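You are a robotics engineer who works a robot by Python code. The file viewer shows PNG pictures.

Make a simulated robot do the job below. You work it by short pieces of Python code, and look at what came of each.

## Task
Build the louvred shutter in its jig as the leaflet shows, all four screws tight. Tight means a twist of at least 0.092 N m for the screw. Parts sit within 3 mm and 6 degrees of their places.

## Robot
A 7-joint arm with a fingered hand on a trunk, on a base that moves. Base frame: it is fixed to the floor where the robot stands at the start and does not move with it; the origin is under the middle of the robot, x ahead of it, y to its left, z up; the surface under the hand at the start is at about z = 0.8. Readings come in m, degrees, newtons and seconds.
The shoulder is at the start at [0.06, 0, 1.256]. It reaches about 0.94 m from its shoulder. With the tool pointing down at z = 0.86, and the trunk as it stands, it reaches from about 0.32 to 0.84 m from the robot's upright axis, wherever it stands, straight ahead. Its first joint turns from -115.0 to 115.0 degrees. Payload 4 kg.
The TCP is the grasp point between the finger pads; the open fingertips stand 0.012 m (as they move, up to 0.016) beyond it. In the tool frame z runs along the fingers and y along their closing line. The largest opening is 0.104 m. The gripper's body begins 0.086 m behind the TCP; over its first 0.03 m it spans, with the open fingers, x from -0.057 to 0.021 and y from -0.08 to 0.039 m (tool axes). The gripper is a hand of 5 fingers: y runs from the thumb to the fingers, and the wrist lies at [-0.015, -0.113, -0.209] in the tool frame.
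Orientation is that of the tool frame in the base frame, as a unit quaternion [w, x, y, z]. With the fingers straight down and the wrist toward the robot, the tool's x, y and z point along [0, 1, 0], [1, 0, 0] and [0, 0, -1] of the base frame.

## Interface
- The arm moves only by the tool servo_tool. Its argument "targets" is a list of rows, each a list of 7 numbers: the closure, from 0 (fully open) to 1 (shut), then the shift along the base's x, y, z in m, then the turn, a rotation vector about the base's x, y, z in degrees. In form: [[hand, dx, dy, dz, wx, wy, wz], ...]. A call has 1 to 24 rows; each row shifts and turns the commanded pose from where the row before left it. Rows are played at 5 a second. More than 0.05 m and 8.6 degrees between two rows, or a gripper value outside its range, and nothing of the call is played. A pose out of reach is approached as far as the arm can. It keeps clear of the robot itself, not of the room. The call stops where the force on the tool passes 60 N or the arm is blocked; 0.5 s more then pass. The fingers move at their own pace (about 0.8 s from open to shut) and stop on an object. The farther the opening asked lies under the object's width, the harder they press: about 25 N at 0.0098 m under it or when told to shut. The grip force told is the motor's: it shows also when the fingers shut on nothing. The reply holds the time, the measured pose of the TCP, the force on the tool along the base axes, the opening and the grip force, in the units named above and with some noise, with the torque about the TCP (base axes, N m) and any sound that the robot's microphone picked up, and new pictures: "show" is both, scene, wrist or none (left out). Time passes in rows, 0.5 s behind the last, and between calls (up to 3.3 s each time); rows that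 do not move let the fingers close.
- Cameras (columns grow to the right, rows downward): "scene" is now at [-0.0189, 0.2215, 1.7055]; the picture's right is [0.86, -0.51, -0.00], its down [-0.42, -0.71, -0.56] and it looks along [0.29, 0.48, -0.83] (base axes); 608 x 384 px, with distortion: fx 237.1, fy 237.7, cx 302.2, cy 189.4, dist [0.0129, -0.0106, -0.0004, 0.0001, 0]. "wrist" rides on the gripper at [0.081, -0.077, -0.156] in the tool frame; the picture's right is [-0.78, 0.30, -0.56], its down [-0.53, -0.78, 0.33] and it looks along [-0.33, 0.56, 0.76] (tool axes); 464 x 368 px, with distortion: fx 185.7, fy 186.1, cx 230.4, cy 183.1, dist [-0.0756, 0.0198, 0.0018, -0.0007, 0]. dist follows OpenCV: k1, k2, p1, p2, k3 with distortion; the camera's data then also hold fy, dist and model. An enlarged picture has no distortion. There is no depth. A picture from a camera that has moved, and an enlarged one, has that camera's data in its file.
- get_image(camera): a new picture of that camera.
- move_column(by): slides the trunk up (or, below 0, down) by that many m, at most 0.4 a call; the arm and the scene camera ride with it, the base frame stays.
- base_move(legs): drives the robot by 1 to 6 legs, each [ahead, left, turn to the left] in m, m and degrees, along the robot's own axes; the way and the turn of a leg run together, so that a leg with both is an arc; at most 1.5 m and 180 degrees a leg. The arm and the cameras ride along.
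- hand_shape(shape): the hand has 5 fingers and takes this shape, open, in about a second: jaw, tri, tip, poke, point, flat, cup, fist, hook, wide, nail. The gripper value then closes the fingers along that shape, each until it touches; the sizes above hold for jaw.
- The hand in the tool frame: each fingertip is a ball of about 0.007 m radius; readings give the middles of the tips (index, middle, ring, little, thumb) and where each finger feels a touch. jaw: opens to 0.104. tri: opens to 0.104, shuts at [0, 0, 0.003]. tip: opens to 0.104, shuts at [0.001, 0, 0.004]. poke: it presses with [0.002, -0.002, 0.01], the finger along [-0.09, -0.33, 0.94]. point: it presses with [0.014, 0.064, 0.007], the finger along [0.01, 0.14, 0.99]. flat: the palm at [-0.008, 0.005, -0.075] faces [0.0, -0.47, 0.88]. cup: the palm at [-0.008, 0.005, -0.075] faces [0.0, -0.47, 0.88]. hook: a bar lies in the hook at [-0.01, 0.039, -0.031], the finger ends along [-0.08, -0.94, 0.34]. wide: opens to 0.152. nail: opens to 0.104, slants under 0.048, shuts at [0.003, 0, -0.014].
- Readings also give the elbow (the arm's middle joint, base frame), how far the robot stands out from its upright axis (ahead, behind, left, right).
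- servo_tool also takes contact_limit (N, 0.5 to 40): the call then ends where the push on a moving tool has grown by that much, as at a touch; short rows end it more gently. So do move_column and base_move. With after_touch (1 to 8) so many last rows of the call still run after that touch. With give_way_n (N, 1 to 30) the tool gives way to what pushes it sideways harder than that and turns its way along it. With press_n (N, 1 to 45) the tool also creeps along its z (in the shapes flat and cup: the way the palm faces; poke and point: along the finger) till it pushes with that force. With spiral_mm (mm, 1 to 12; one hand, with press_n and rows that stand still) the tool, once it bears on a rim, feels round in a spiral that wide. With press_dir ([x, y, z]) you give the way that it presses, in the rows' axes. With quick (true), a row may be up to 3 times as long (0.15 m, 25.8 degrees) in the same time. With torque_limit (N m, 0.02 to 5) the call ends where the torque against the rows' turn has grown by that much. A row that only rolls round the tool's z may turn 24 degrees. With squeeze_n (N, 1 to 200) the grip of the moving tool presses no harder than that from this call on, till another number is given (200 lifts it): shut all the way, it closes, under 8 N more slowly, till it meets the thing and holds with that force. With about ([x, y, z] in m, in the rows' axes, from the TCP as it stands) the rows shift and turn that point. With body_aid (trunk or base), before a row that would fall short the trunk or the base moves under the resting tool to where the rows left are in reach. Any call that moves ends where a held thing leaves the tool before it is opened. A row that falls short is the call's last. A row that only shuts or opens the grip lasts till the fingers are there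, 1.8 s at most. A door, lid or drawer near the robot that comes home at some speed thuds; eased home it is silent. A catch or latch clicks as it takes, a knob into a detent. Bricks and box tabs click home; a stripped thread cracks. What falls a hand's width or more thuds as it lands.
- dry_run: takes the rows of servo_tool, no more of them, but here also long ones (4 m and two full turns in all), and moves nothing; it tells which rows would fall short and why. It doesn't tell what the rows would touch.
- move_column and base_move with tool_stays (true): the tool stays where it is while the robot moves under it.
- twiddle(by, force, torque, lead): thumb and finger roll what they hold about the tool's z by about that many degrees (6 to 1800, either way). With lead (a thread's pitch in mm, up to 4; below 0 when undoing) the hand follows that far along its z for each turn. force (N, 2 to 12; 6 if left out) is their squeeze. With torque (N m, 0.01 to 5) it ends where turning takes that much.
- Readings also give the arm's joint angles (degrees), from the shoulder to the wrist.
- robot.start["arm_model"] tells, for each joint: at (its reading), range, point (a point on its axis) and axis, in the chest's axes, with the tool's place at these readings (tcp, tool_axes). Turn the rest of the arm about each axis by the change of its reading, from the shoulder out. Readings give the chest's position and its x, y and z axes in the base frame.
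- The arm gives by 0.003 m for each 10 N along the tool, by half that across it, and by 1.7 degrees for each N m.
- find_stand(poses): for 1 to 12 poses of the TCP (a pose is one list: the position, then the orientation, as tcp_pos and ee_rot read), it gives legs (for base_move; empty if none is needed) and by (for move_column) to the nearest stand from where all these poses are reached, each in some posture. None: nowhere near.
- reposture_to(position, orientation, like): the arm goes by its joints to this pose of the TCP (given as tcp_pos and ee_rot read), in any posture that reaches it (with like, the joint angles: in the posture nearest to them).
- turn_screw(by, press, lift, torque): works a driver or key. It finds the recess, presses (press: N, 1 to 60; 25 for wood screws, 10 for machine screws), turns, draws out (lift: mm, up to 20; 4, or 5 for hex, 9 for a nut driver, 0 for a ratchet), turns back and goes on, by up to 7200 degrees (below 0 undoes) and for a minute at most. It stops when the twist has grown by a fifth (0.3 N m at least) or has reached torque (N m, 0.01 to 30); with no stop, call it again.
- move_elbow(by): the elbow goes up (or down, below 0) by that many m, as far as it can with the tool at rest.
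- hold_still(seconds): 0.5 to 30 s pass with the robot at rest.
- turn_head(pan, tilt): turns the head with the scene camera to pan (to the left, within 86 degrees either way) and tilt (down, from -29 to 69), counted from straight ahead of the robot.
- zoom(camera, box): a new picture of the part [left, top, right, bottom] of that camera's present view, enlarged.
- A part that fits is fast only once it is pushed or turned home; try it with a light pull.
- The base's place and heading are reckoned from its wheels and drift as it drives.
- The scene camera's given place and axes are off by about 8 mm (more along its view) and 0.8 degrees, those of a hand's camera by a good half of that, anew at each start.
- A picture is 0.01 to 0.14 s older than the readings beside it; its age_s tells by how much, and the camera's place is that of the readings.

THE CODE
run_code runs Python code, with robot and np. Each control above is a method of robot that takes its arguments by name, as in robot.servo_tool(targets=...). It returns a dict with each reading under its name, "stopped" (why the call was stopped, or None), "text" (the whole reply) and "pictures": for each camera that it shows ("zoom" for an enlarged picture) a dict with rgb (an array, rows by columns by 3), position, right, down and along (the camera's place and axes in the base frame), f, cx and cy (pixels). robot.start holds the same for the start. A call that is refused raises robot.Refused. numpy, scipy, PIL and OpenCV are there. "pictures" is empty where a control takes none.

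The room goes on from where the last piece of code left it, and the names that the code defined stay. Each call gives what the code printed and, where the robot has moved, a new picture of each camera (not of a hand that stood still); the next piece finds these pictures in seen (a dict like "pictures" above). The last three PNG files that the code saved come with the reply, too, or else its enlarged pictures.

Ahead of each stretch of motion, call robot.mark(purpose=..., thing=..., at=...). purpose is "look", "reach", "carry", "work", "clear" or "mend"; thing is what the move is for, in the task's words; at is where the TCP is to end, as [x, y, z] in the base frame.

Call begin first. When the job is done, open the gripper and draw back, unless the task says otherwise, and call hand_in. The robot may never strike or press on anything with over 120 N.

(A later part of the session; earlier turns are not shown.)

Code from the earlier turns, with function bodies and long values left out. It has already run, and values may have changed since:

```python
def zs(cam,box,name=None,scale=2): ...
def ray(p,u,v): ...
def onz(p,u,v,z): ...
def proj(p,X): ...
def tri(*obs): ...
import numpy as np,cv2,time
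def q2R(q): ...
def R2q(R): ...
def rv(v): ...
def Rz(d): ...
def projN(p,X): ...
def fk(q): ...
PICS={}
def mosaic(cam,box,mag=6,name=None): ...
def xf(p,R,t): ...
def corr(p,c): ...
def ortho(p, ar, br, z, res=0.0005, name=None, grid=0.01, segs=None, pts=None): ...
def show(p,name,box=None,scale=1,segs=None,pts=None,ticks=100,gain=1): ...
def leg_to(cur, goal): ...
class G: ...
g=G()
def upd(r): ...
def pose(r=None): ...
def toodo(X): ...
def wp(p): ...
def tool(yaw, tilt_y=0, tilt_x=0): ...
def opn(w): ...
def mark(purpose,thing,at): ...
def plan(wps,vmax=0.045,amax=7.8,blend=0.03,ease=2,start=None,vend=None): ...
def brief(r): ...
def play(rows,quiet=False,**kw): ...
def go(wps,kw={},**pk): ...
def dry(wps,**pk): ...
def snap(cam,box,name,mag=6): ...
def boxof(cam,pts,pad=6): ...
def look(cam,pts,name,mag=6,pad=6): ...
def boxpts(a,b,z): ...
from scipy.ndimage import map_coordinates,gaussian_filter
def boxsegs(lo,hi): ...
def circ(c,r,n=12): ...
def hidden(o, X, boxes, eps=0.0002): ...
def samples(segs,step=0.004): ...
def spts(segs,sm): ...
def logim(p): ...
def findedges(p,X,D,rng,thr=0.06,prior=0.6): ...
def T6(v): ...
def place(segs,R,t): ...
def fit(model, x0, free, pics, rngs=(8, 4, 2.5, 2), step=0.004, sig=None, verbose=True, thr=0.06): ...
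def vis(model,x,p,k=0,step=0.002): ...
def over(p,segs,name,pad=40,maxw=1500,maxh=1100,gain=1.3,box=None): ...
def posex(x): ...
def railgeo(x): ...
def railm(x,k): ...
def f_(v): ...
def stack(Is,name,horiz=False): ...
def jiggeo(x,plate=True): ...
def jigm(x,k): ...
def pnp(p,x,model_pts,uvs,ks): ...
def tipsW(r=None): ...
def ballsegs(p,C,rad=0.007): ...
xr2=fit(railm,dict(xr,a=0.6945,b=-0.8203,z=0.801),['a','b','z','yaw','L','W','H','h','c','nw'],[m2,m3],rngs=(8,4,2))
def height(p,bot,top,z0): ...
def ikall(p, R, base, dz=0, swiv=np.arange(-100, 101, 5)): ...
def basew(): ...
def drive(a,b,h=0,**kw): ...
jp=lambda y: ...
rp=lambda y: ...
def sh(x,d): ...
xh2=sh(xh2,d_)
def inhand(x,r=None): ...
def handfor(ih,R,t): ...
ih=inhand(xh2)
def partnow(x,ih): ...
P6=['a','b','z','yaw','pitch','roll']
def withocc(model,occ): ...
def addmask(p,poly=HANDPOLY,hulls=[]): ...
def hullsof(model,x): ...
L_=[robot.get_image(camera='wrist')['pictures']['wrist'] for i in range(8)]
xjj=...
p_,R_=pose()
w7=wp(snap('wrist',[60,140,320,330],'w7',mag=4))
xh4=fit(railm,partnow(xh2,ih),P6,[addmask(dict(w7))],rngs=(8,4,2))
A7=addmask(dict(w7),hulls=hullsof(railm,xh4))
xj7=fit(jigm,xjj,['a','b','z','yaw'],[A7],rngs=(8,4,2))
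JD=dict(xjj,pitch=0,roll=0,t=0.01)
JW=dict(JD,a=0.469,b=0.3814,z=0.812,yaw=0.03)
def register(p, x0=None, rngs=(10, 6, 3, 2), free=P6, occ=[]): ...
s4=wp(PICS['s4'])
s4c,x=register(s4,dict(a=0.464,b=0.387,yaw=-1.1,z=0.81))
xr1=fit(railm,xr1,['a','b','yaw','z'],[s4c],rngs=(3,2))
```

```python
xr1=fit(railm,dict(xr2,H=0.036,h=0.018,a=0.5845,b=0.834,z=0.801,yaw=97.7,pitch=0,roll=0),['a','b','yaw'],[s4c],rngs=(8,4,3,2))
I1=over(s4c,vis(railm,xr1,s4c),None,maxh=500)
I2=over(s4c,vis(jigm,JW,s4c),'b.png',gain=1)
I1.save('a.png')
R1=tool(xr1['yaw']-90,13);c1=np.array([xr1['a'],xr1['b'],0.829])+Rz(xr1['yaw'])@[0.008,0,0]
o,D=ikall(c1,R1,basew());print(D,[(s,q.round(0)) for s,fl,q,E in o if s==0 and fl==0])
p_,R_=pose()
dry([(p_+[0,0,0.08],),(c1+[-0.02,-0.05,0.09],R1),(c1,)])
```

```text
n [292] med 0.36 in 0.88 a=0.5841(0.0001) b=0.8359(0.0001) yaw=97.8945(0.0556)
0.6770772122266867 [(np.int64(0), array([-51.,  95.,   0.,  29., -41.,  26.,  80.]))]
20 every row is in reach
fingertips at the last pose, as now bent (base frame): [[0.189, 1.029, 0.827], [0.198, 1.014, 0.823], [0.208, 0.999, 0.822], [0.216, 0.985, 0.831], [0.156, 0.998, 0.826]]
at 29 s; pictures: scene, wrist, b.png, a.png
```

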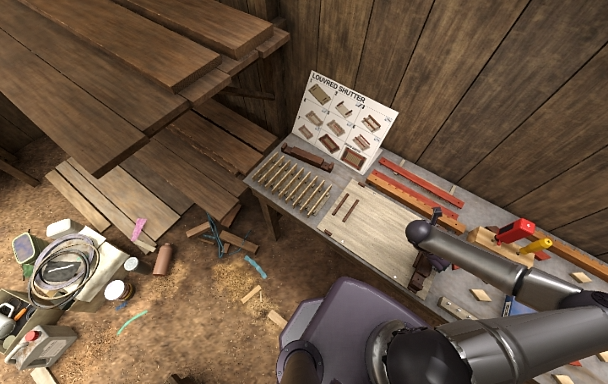

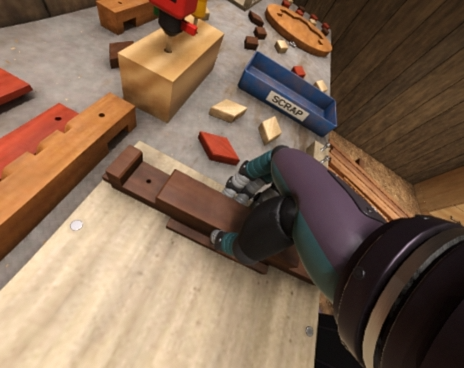

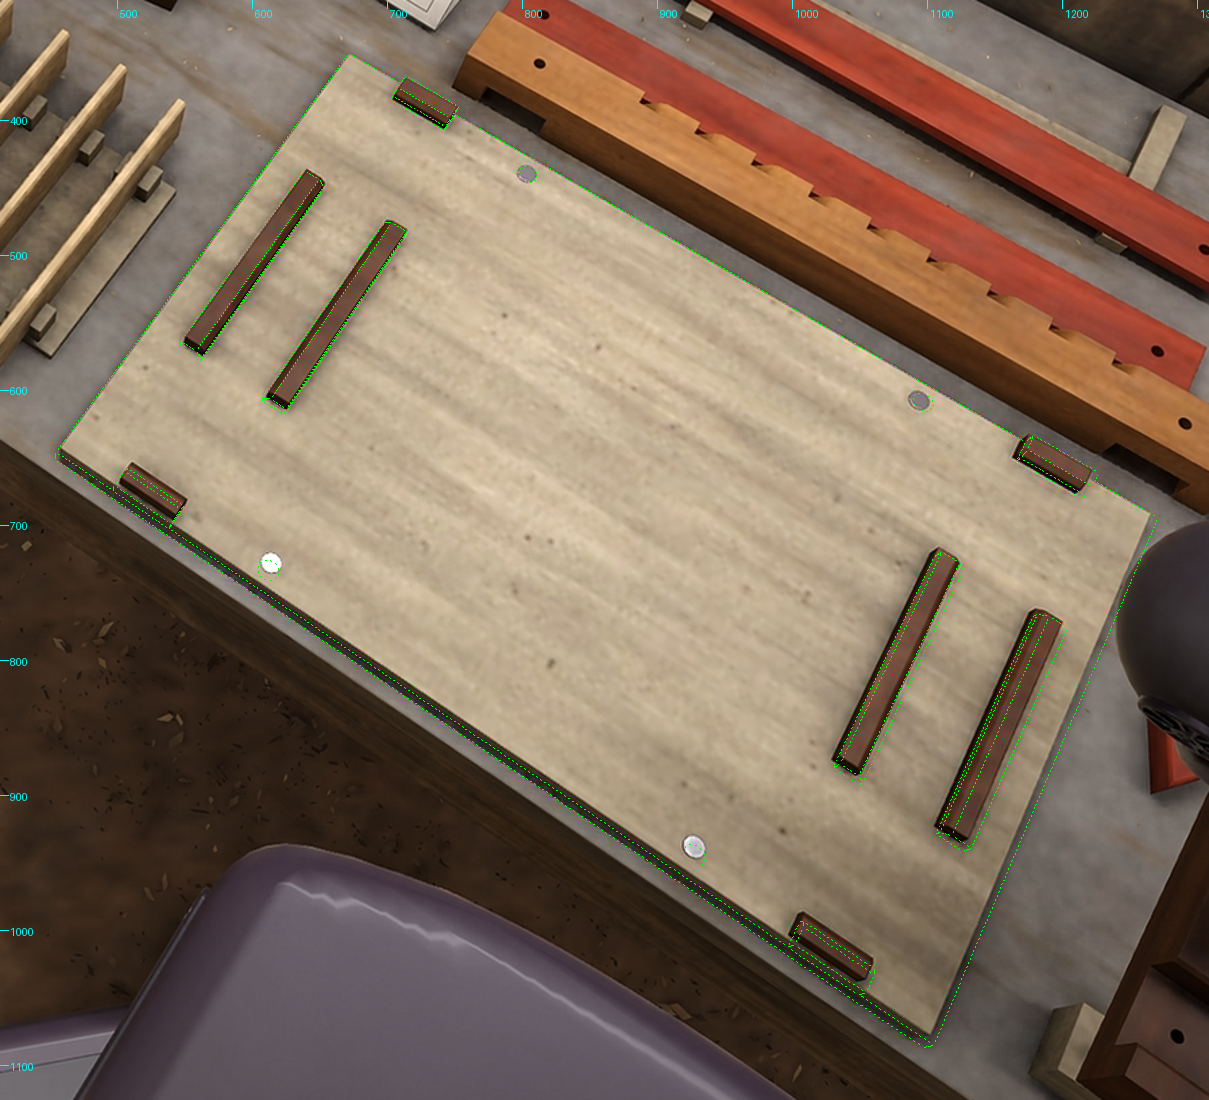

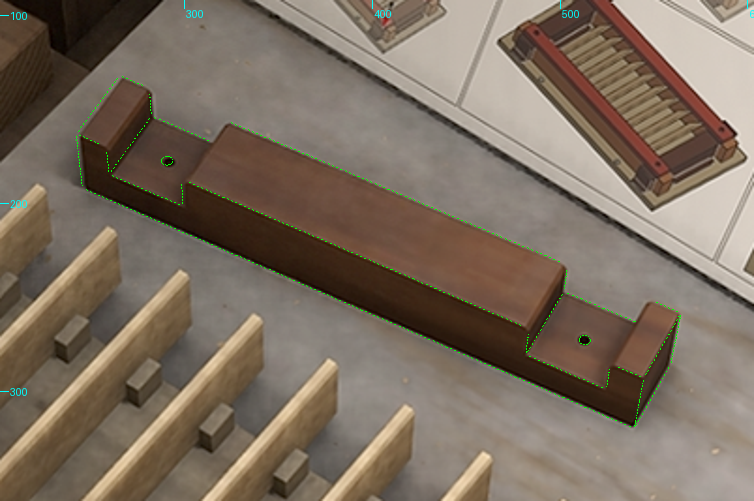

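```python
p_,R_=pose()
mark('work','rail',p_+[0,0,-0.002])
r=go([(p_+[0,0.0005,-0.002],)],ease=0)
mark('clear','rail',p_+[0,0,0.06])
r=play([[opn(0.054),0,0,0,0,0,0]])
p_,R_=pose()
mark('reach','rail',c1)
r=go([(p_+[0,0,0.075],),(c1+[-0.02,-0.07,0.10],R1),(c1+[0,0,0.05],)],blend=0.04)
w8=wp(snap('wrist',[40,120,320,368],'w8',mag=4))
x8=fit(railm,xr1,['a','b','z','yaw'],[addmask(dict(w8))],rngs=(20,10,4,2))
over(w8,vis(railm,x8,w8),'a.png',box=[0,0,w8['rgb'].shape[1],w8['rgb'].shape[0]])
```

```text
t 29.2 p [0.4818 0.2051 0.8422] y [ 0.043 -0.999 -0.004] z [ 0.236  0.014 -0.972] F [0.6 0.9 1.3] M [ 0.01  0.   -0.05] open 0.0262 grip 24.9 q [43.6, 94.6, 53.1, 110.8, -131.3, 91.2, 172.7] | stop: None | touch: [[0.0068, 0.0166, 0.0035], [-0.0111, 0.0168, 0.0043], [-0.0275, 0.0162, 0.001], [-0.0421, 0.0158, -0.0118], [-0.0011, -0.0191, 0.0028]] ; joints allow a turn about the tool's z of: [10.0, -50.0]
t 30.4 p [0.4814 0.2052 0.8398] y [ 0.045 -0.999 -0.004] z [ 0.236  0.014 -0.972] F [-0.5  0.1  0.3] M [-0.03  0.01 -0.01] open 0.0544 grip 0.1 q [43.5, 94.8, 52.9, 110.7, -131.4, 91.1, 172.7] | stop: None | mean force: [0.16, -0.17, 0.9] ; joints allow a turn about the tool's z of: [10.0, -50.0]
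t 35.5 p [0.5842 0.844  0.8805] y [ 0.99   0.138 -0.   ] z [-0.031  0.222 -0.975] F [0.4 0.4 0.2] M [-0.04 -0.01  0.  ] open 0.0546 grip 0.1 q [-31.7, 98.7, 70.1, 40.0, -118.2, 48.5, 88.1] | stop: None | joints allow a turn about the tool's z of: [30.0, -40.0]
n [92] med 0.56 in 0.66 a=0.5877(0.0001) b=0.8332(0.0001) z=0.8014(0.0001) yaw=98.3085(0.0373)
at 35 s; pictures: scene, wrist, a.png
```

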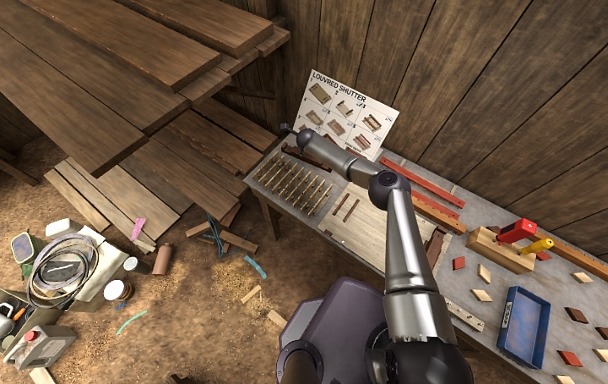

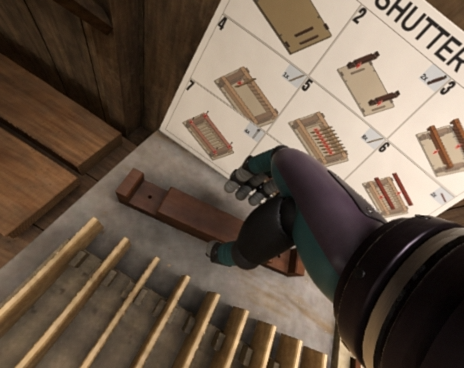

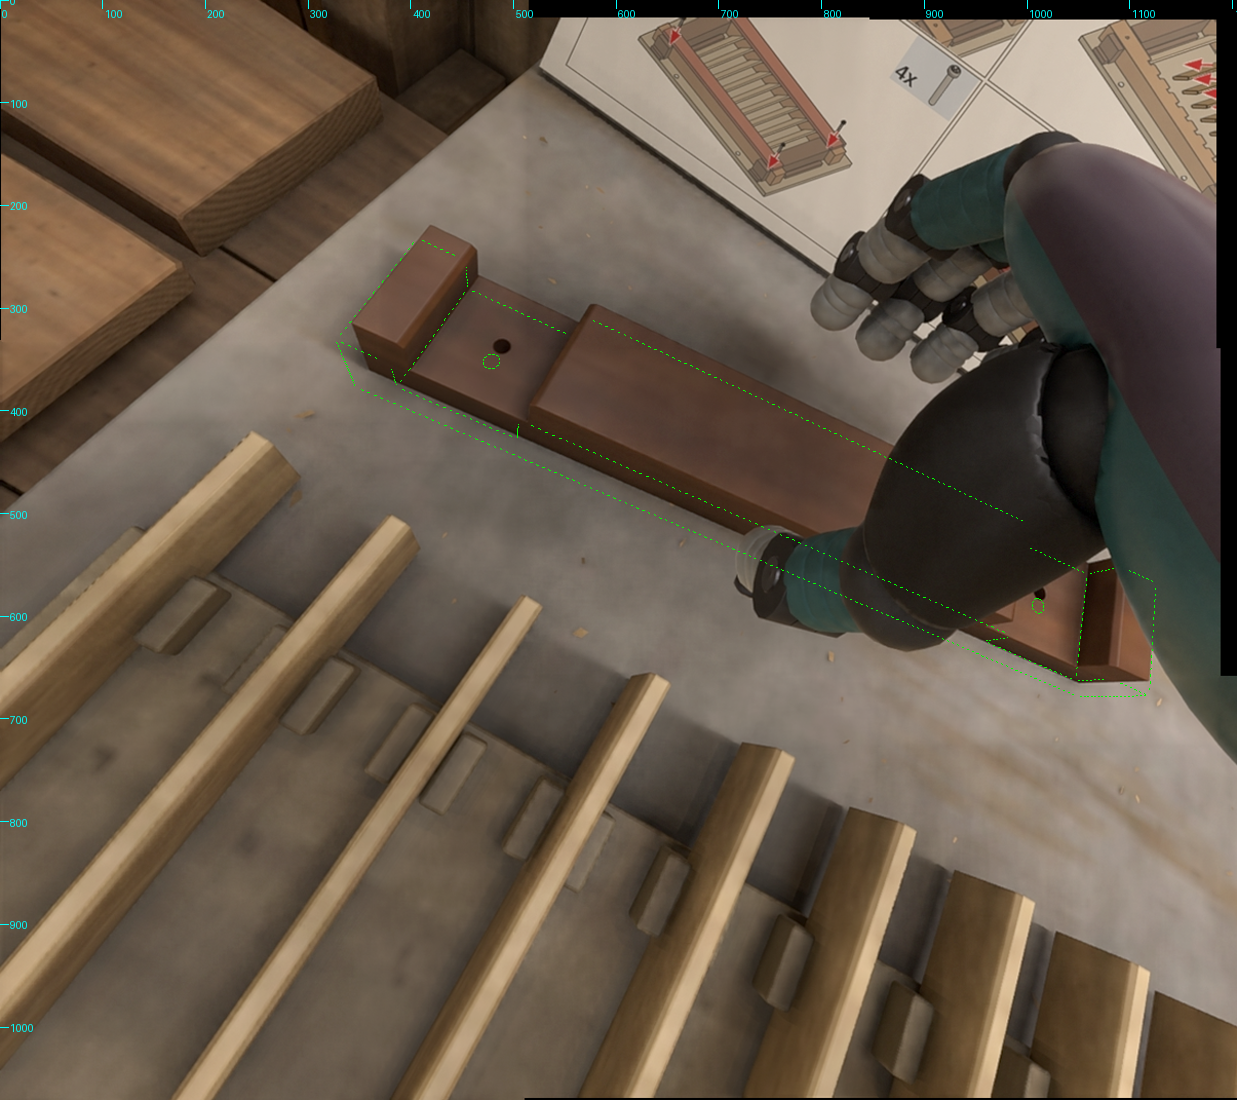

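```python
src8=r'''
def coarse(model,x,p,da=0.012,db=0.012,dz=0,dyaw=1.5,st=0.001,k=0,step=0.004):
    segs,boxes,R,t=model(x,k);sm=samples(segs,step);X,D=spts(segs,sm);h=hidden(R.T@(p['position']-t),X,boxes);X=X[~h];D=D[~h]
    L=gaussian_filter(logim(p),(1.0,1.0,0));gy,gx=np.gradient(L,axis=(0,1));H,W=L.shape[:2]
    bad=cv2.dilate((p['rgb'].max(2)==0).astype(np.uint8),np.ones((11,11),np.uint8))>0
    if p.get('mask') is not None: bad=bad|p['mask']
    gx[bad]=0;gy[bad]=0;best=(-1,)
    for y in (np.arange(-dyaw,dyaw+1e-9,0.5) if dyaw else [0]):
        Rr=Rz(y)@R;Y=X@Rr.T+t;tt=projN(p,Y+D@Rr.T*1e-3)-projN(p,Y);tt/=np.linalg.norm(tt,axis=1,keepdims=True)
        for z in (np.arange(-dz,dz+1e-9,0.002) if dz else [0]):
            for a in np.arange(-da,da+1e-9,st):
                bs=np.arange(-db,db+1e-9,st);Q=(Y[None]+np.stack([0*bs+a,bs,0*bs+z],1)[:,None]).reshape(-1,3)
                uv=np.round(projN(p,Q)).astype(int);ok=(uv[:,0]>=0)&(uv[:,0]<W)&(uv[:,1]>=0)&(uv[:,1]<H);uv=uv.clip([0,0],[W-1,H-1])
                n=np.tile(tt,(len(bs),1));v=np.linalg.norm(-gx[uv[:,1],uv[:,0]]*n[:,1:2]+gy[uv[:,1],uv[:,0]]*n[:,0:1],axis=1)*ok
                sc=np.sqrt(np.minimum(v,0.8)).reshape(len(bs),-1).sum(1);j=sc.argmax()
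                if sc[j]>best[0]: best=(sc[j],a,bs[j],z,y)
    return dict(x,a=x['a']+best[1],b=x['b']+best[2],z=x['z']+best[3],yaw=x['yaw']+best[4])
def full(p): return [0,0,p['rgb'].shape[1],p['rgb'].shape[0]]
'''
exec(src8)
A8=addmask(dict(w8));x8=coarse(railm,xr1,A8,dz=0.004)
x8=fit(railm,x8,['a','b','z','yaw'],[A8],rngs=(4,3,2));x8f=fit(railm,x8,P6+['W','H','h','c','nw'],[A8],rngs=(2,2))
over(w8,vis(railm,x8,w8),'a.png')
lf=snap('wrist',[160,0,464,225],'lf',mag=4);show(lf,'b.png',scale=0.95,ticks=0)
```

```text
n [177] med 0.35 in 0.95 a=0.5930(0.0000) b=0.8338(0.0001) z=0.8010(0.0001) yaw=97.9919(0.0247)
n [182] med 0.09 in 0.97 a=0.5931(0.0001) b=0.8338(0.0002) z=0.8012(0.0005) yaw=97.9875(0.0824) pitch=-0.0322(0.2755) roll=-0.7298(0.2298) W=0.0357(0.0001) H=0.0366(0.0005) h=0.0181(0.0004) c=0.0981(0.0002) nw=0.0351(0.0003)
at 35 s; pictures: a.png, b.png
```

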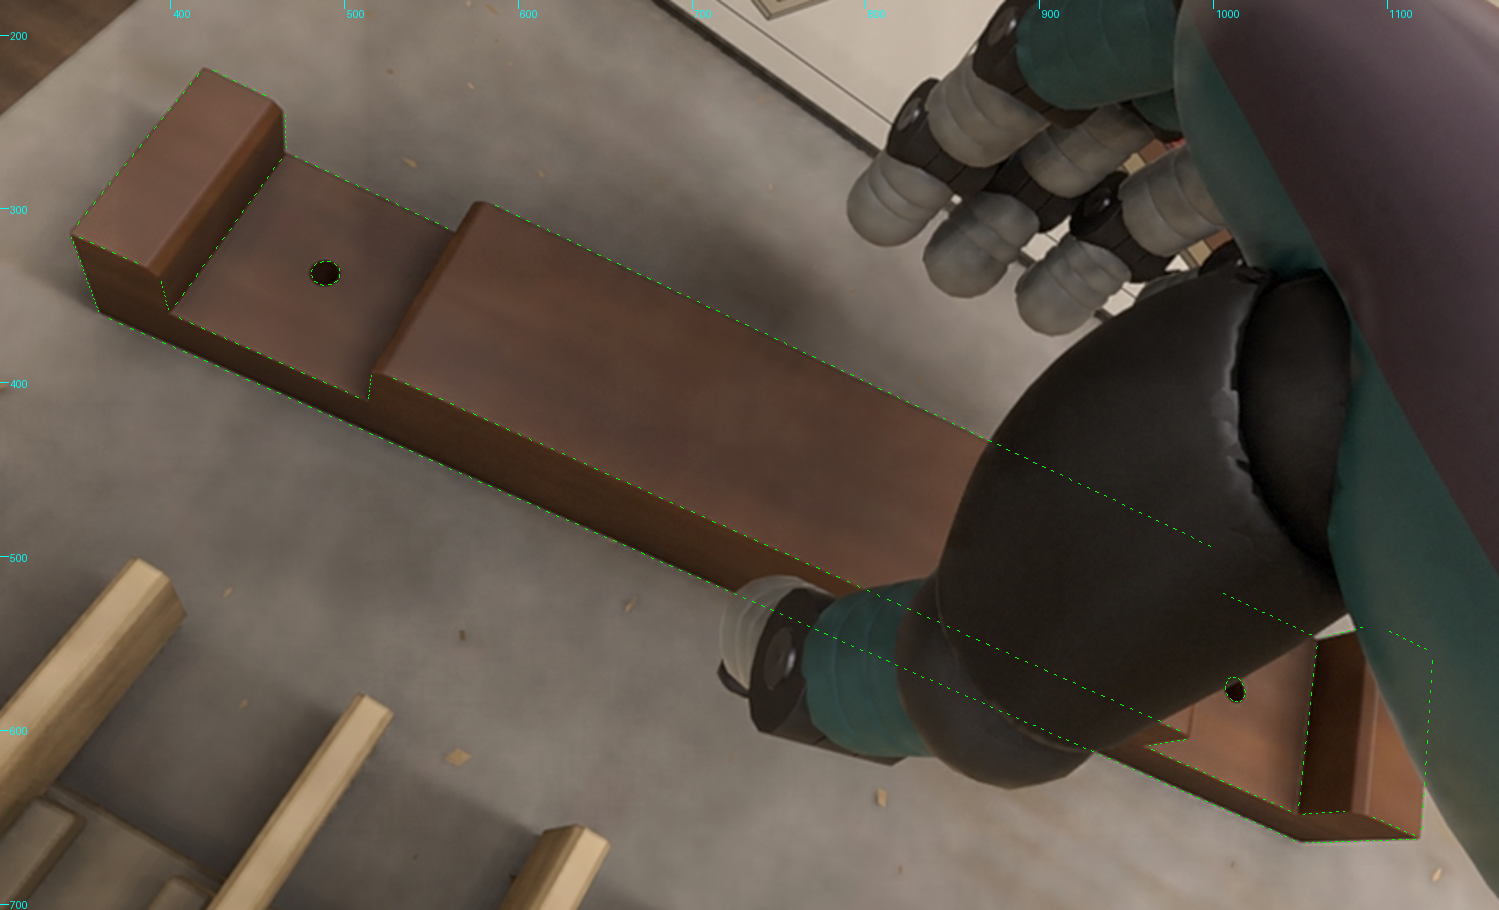

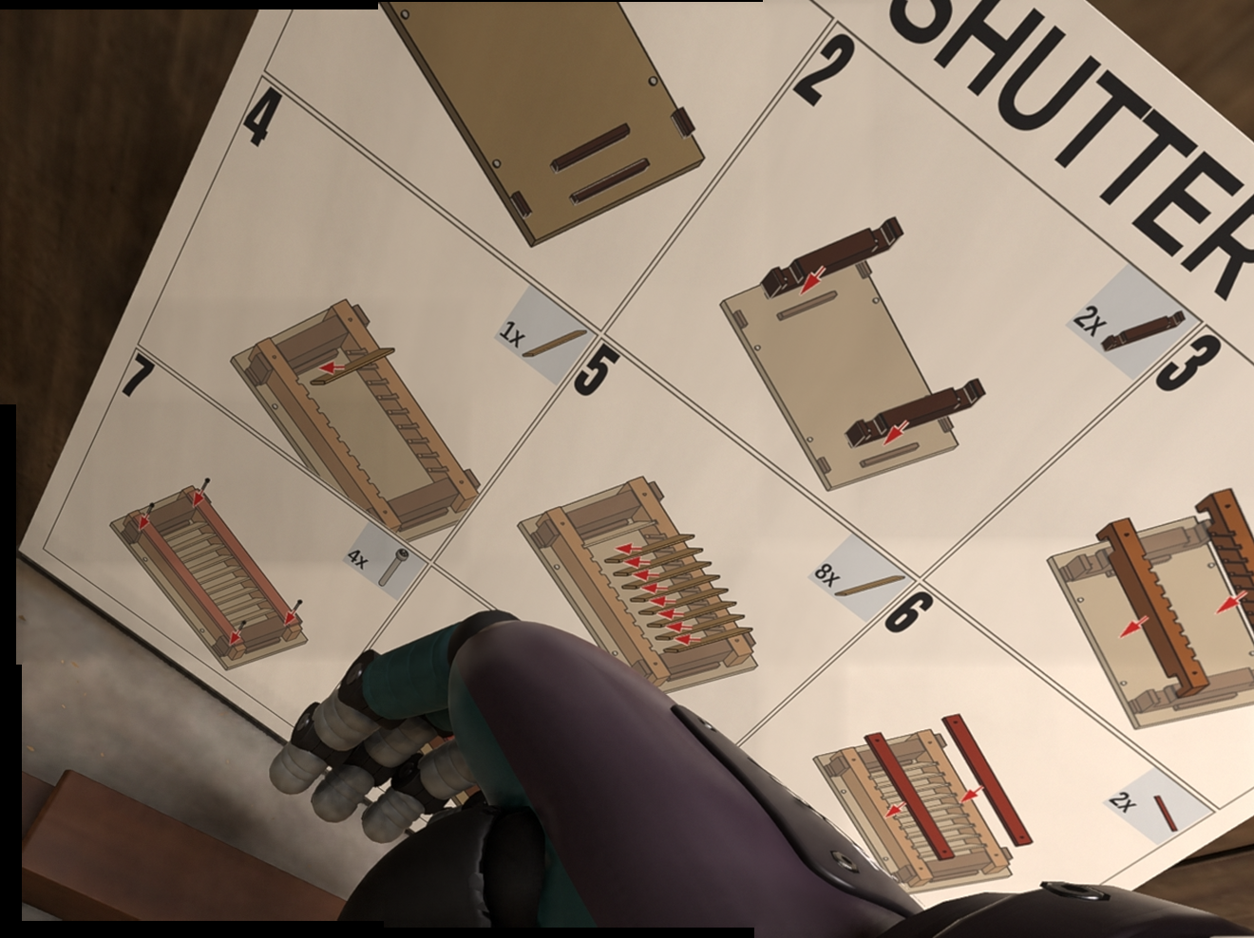

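```python
c1=np.array([x8['a'],x8['b'],0.8285])+Rz(x8['yaw'])@[0.009,0,0];R1=tool(x8['yaw']-90+1.5,13)
mark('reach','rail',c1)
r=go([(c1+[0,0,0.025],R1,opn(0.052)),(c1,)],vmax=0.015)
r=play([[1,0,0,0,0,0,0]])
p_,R_=pose()
R2=tool(90+2.5,13);pL=np.array([0.469-0.009,0.557,0.84])
mark('carry','rail',pL)
r=go([(p_+[-0.003,0,0.075],),(pL+[0.02,0.05,0.075],R2),(pL+[0,0,0.05],)],blend=0.035)
w9=wp(snap('wrist',[20,120,320,368],'w9',mag=4))
show(w9,'a.png',scale=1.1,gain=1.3)
```

```text
t 37.2 p [0.5927 0.8439 0.8274] y [ 0.987  0.159 -0.   ] z [-0.035  0.218 -0.975] F [-0.4 -0.2  0.6] M [ 0.01  0.   -0.02] open 0.0515 grip 0.0 q [-36.0, 104.3, 69.1, 29.1, -115.7, 41.9, 83.1] | stop: None | joints allow a turn about the tool's z of: [10.0, -30.0]
t 38.7 p [0.5925 0.8438 0.8269] y [ 0.987  0.159 -0.001] z [-0.036  0.215 -0.976] F [-0.6 -0.8 -0.7] M [ 0.02 -0.01  0.07] open 0.0274 grip 25.0 q [-35.9, 104.4, 69.0, 29.2, -115.8, 41.8, 83.2] | stop: None | mean force: [0.17, -0.1, 0.14] ; touch: [[0.0068, 0.0158, 0.0039], [-0.0105, 0.0152, 0.0049], [-0.0267, 0.0135, 0.0007], [-0.0432, 0.0135, -0.0119], [-0.0008, -0.0208, 0.0034]] ; joints allow a turn about the tool's z of: [10.0, -30.0]
t 42.5 p [0.4577 0.5564 0.8912] y [-0.049  0.999 -0.002] z [-0.233 -0.013 -0.972] F [-0.4 -0.1 -2. ] M [-0.01  0.06 -0.02] open 0.0237 grip 24.7 q [24.2, 104.6, 78.5, 87.8, -71.7, 52.7, -35.8] | stop: None | touch: [[0.0073, 0.016, 0.0037], [-0.0104, 0.0141, 0.0031], [-0.0271, 0.014, -0.0003], [-0.0423, 0.0131, -0.0118], [-0.0001, -0.0199, 0.0031]] ; joints allow a turn about the tool's z of: [190.0, -140.0]
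at 43 s; pictures: scene, wrist, a.png
```

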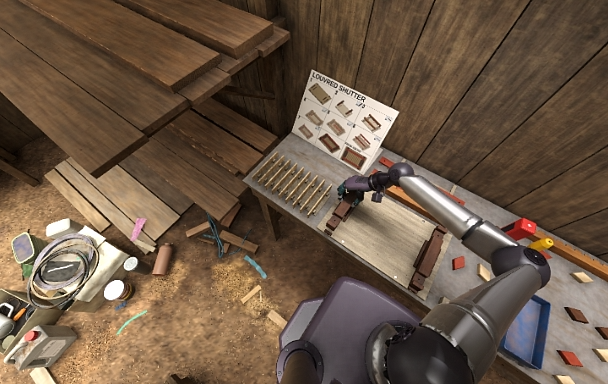

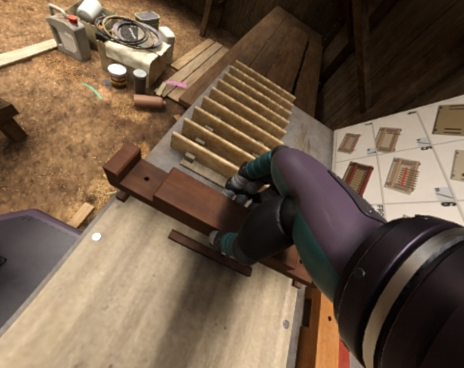

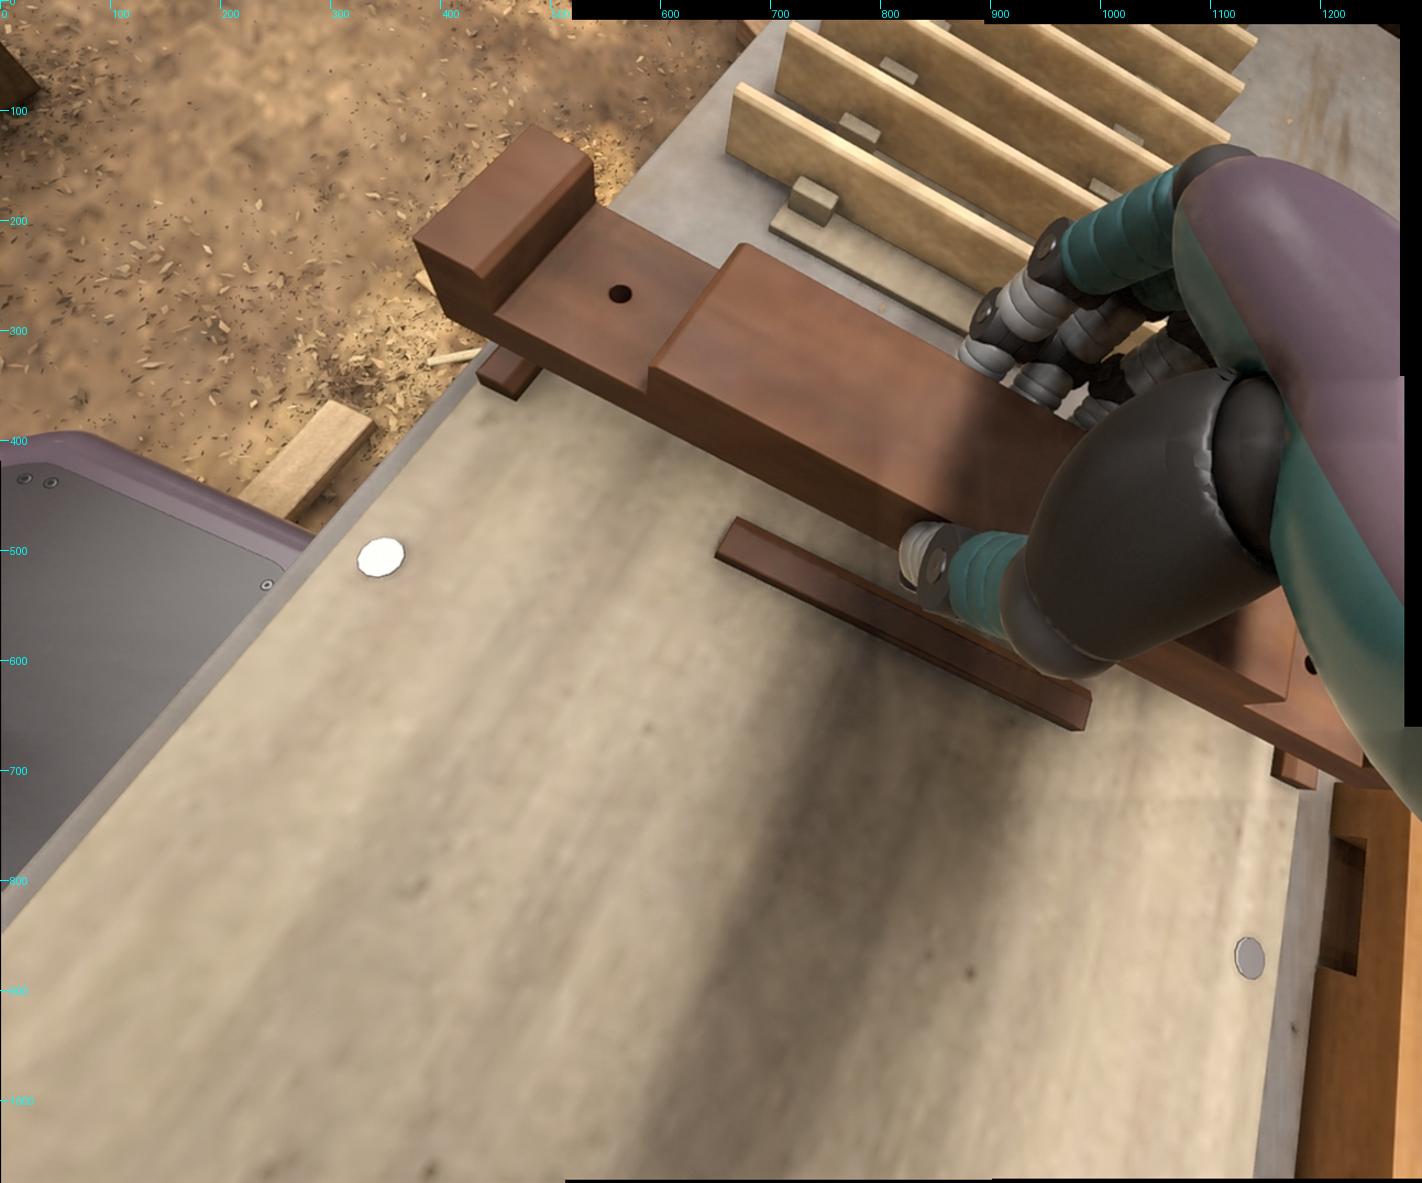

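```python
RD=dict(xr2,W=0.0357,H=0.036,h=0.018,c=0.098,nw=0.0357,pitch=0,roll=0)
x9=pnp(w9,dict(RD,a=0.469,b=0.557,z=0.862,yaw=180),rp,[(413/1.1,239/1.1),(534/1.1,124/1.1),(620/1.1,294/1.1),(445/1.1,318/1.1),(1250/1.1,706/1.1)],P6)
x9=fit(railm,x9,P6,[addmask(dict(w9))],rngs=(4,2,2))
A9=addmask(dict(w9),hulls=hullsof(railm,x9))
xj9=coarse(jigm,JW,A9,dz=0.004,dyaw=1);xj9=fit(jigm,xj9,['a','b','z','yaw'],[A9],rngs=(4,2,2))
xj9=fit(jigm,xj9,['a','b','z','yaw','db','La','gl','eg'],[A9],rngs=(3,2,2))
print('rail-seat',x9['a']-xj9['a'],x9['b']-xj9['b']-xj9['D']/2,x9['z']-xj9['z'],x9['yaw']-xj9['yaw'])
ih=inhand(x9);print(ih[1]+ih[0]@[0,0,0.026])
over(w9,vis(railm,x9,w9)+[s for s in vis(jigm,xj9,w9) if s[0][1]>0.40],'a.png',box=full(w9))
```

```text
pnp [-0.8 -0.9 -0.4 -0.3  1.   0.4  0.7  1.1 -0.4 -0. ]
n [162] med 0.18 in 0.96 a=0.4679(0.0001) b=0.5561(0.0001) z=0.8646(0.0002) yaw=179.4680(0.0543) pitch=-0.8425(0.1690) roll=-0.4538(0.0773)
n [196] med 0.39 in 0.74 a=0.4761(0.0001) b=0.3838(0.0000) z=0.8115(0.0001) yaw=-0.0617(0.0291)
n [196] med 0.28 in 0.8 a=0.4759(0.0001) b=0.3837(0.0001) z=0.8116(0.0002) yaw=-0.1258(0.0292) db=0.1101(0.0001) La=0.2868(0.0002) gl=0.1208(0.0002) eg=0.2633(0.0003)
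rail-seat -0.008005000858300915 -0.0033603204334131387 0.05297734622837935 179.59384024006107
[-0.0104 -0.0011 -0.0019]
at 43 s; pictures: a.png
```

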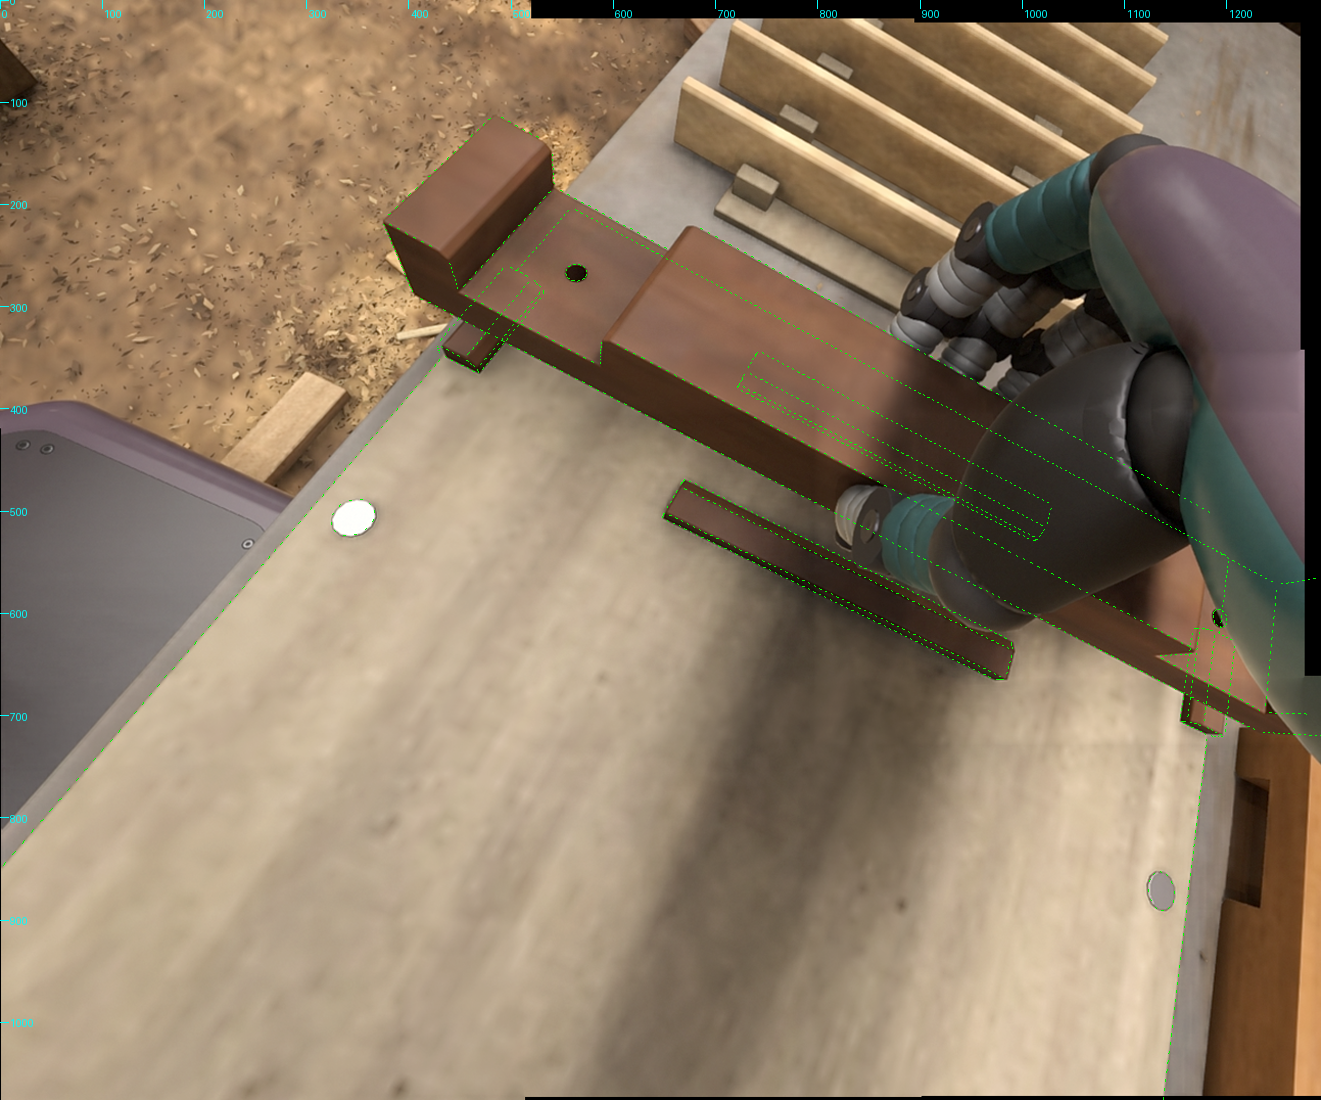

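```python
def align(xpart,R,t):
    # hand pose that brings the part (as fitted) to R,t ; relative to the present reading
    p_,R_=pose();Rp,tp=posex(xpart);dR=R@Rp.T
    return t+dR@(p_-tp),dR@R_
seat=np.array([xj9['a'],xj9['b']+xj9['D']/2,xj9['z']])
pT,RT=align(x9,Rz(180+xj9['yaw']),seat)
mark('carry','rail',pT)
rows=plan([(pT+[0,0,0.028],RT),(pT+[0,0,0.013],)],vmax=0.015);play(rows,quiet=True)
r=play(plan([(pT+[0,0,-0.005],)],start=(pT+[0,0,0.013],RT),vmax=0.005,ease=0),contact_limit=7)
print(pose()[0]-pT)
w10=wp(snap('wrist',[60,140,320,340],'w10',mag=4))
x10=fit(railm,partnow(x9,ih),P6,[addmask(dict(w10))],rngs=(8,4,2))
A=addmask(dict(w10),hulls=hullsof(railm,x10));xj10=coarse(jigm,xj9,A,0.004,0.004,dyaw=0);xj10=fit(jigm,xj10,['a','b','z','yaw'],[A],rngs=(4,2,2))
print('rail-seat',x10['a']-xj10['a'],x10['b']-xj10['b']-xj10['D']/2,x10['z']-xj10['z'],x10['yaw']-xj10['yaw'])
show(w10,'a.png',scale=1.2,gain=1.4)
```

```text
t 45.4 p [0.4657 0.5597 0.8426] y [-0.056  0.998 -0.006] z [-0.22  -0.019 -0.975] F [-1.  -2.   0.9] M [ 0.04  0.01 -0.01] open 0.0242 grip 25.0 q [21.9, 108.7, 76.0, 81.8, -72.6, 50.4, -41.2] | stop: stopped in row 4: the force on the tool changed by as much as was asked; the commanded pose now lies on the row's line, as far along as the tool got | touch: [[0.0065, 0.0155, 0.0032], [-0.0099, 0.0153, 0.0039], [-0.0272, 0.0139, 0.0], [-0.0417, 0.012, -0.0122], [0.0008, -0.0207, 0.0031]] ; joints allow a turn about the tool's z of: [30.0, -130.0] ; stopped in row 4: the force on the tool changed by as much as was asked; the commanded pose now lies on the row's line, as far along as the tool got
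[ 0.0004 -0.0003  0.0045]
n [159] med 0.19 in 0.94 a=0.4778(0.0001) b=0.5585(0.0001) z=0.8172(0.0004) yaw=180.0973(0.0788) pitch=1.1720(0.2411) roll=-0.2546(0.0840)
n [137] med 0.33 in 0.75 a=0.4770(0.0001) b=0.3827(0.0000) z=0.8129(0.0001) yaw=-0.0083(0.0313)
rail-seat 0.0008362963450291305 -2.6060172771125156e-06 0.004313736814237523 180.10558113966462
at 45 s; pictures: scene, wrist, a.png
```

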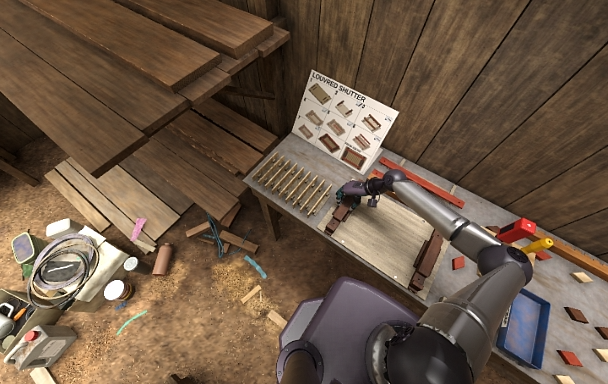

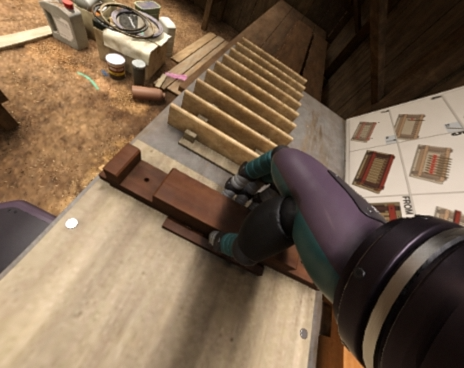

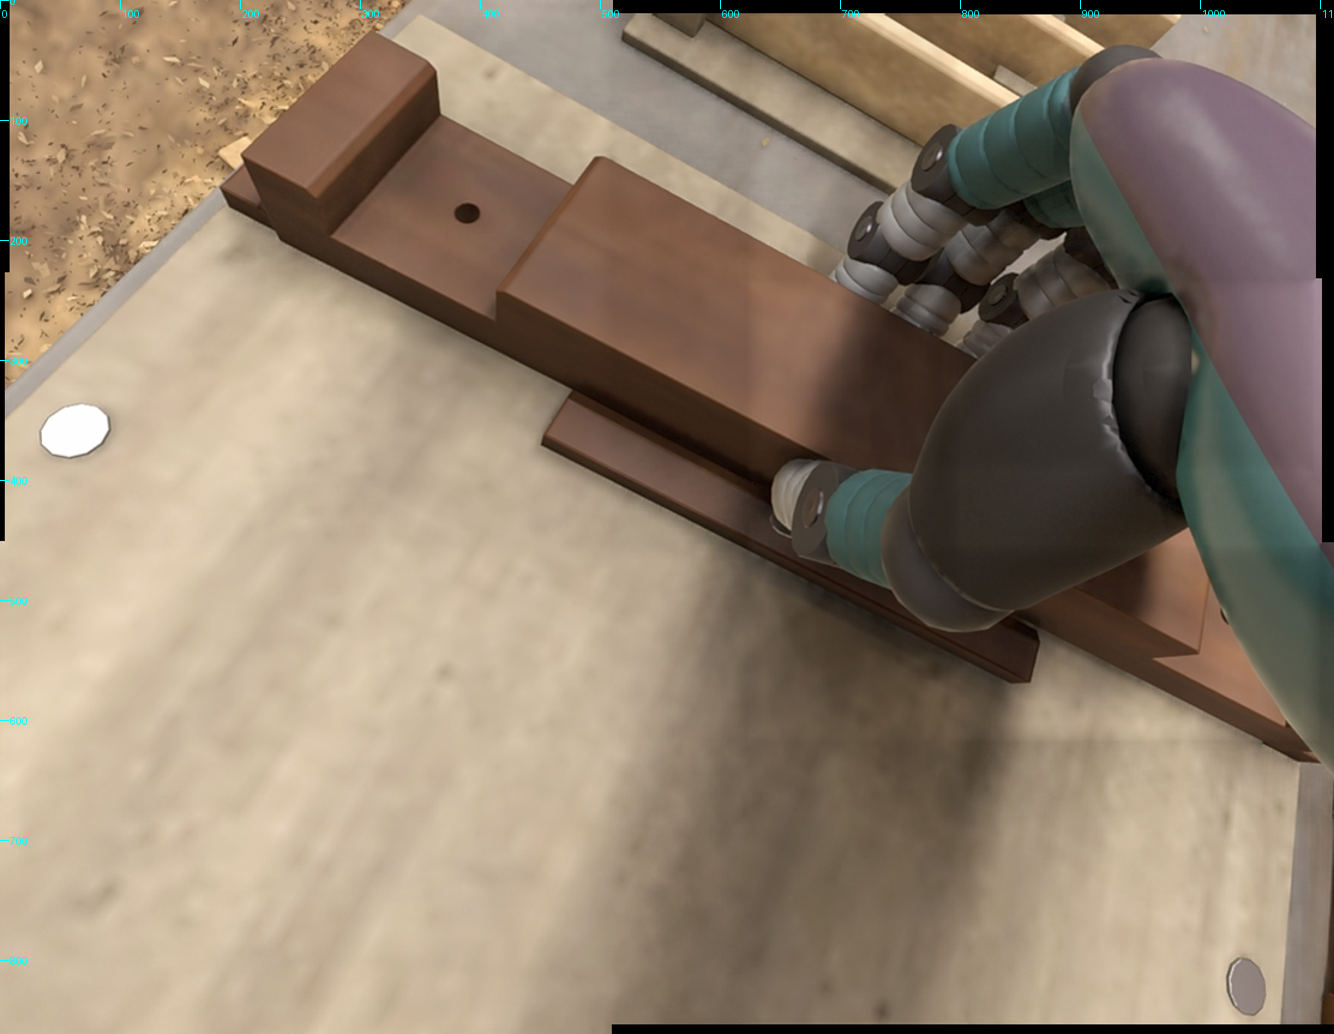

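```python
p_,R_=pose()
mark('work','rail',p_+[-0.001,-0.0008,-0.0045])
r=play(plan([(p_+[-0.0012,-0.0008,-0.001],),(p_+[-0.0012,-0.0008,-0.008],)],vmax=0.003,ease=0,blend=0.001),contact_limit=10)
print(pose()[0]-p_)
w10=wp(snap('wrist',[60,140,320,340],'w11',mag=4))
x10=fit(railm,partnow(x9,ih),P6,[addmask(dict(w10))],rngs=(8,4,2))
A=addmask(dict(w10),hulls=hullsof(railm,x10));xj10=coarse(jigm,xj9,A,0.004,0.004,dyaw=0);xj10=fit(jigm,xj10,['a','b','z','yaw'],[A],rngs=(4,2,2))
print('rail-seat',x10['a']-xj10['a'],x10['b']-xj10['b']-xj10['D']/2,x10['z']-xj10['z'],x10['yaw']-xj10['yaw'])
over(w10,vis(railm,x10,w10)+[s for s in vis(jigm,xj10,w10) if s[0][1]>0.40],'a.png',box=full(w10))
```

```text
t 46.3 p [0.4652 0.5595 0.8396] y [-0.056  0.998 -0.005] z [-0.218 -0.017 -0.976] F [-0.1 -1.1  8.2] M [-0.02  0.05 -0.03] open 0.0242 grip 25.2 q [21.9, 109.0, 75.7, 81.6, -72.6, 50.0, -41.6] | stop: None | touch: [[0.0069, 0.016, 0.0034], [-0.01, 0.0152, 0.0024], [-0.0273, 0.0139, -0.0005], [-0.0421, 0.0124, -0.0123], [-0.0004, -0.021, 0.0027]] ; joints allow a turn about the tool's z of: [20.0, -130.0]
[-0.0005 -0.0002 -0.003 ]
n [151] med 0.2 in 0.96 a=0.4763(0.0001) b=0.5588(0.0001) z=0.8133(0.0002) yaw=180.2336(0.0562) pitch=-0.2271(0.1710) roll=-0.3426(0.0825)
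n [131] med 0.35 in 0.74 a=0.4771(0.0001) b=0.3830(0.0000) z=0.8124(0.0001) yaw=0.0686(0.0263)
rail-seat -0.0008696599598989052 -1.593898249088732e-05 0.0009766381285480907 180.16495761075686
at 46 s; pictures: scene, wrist, a.png
```

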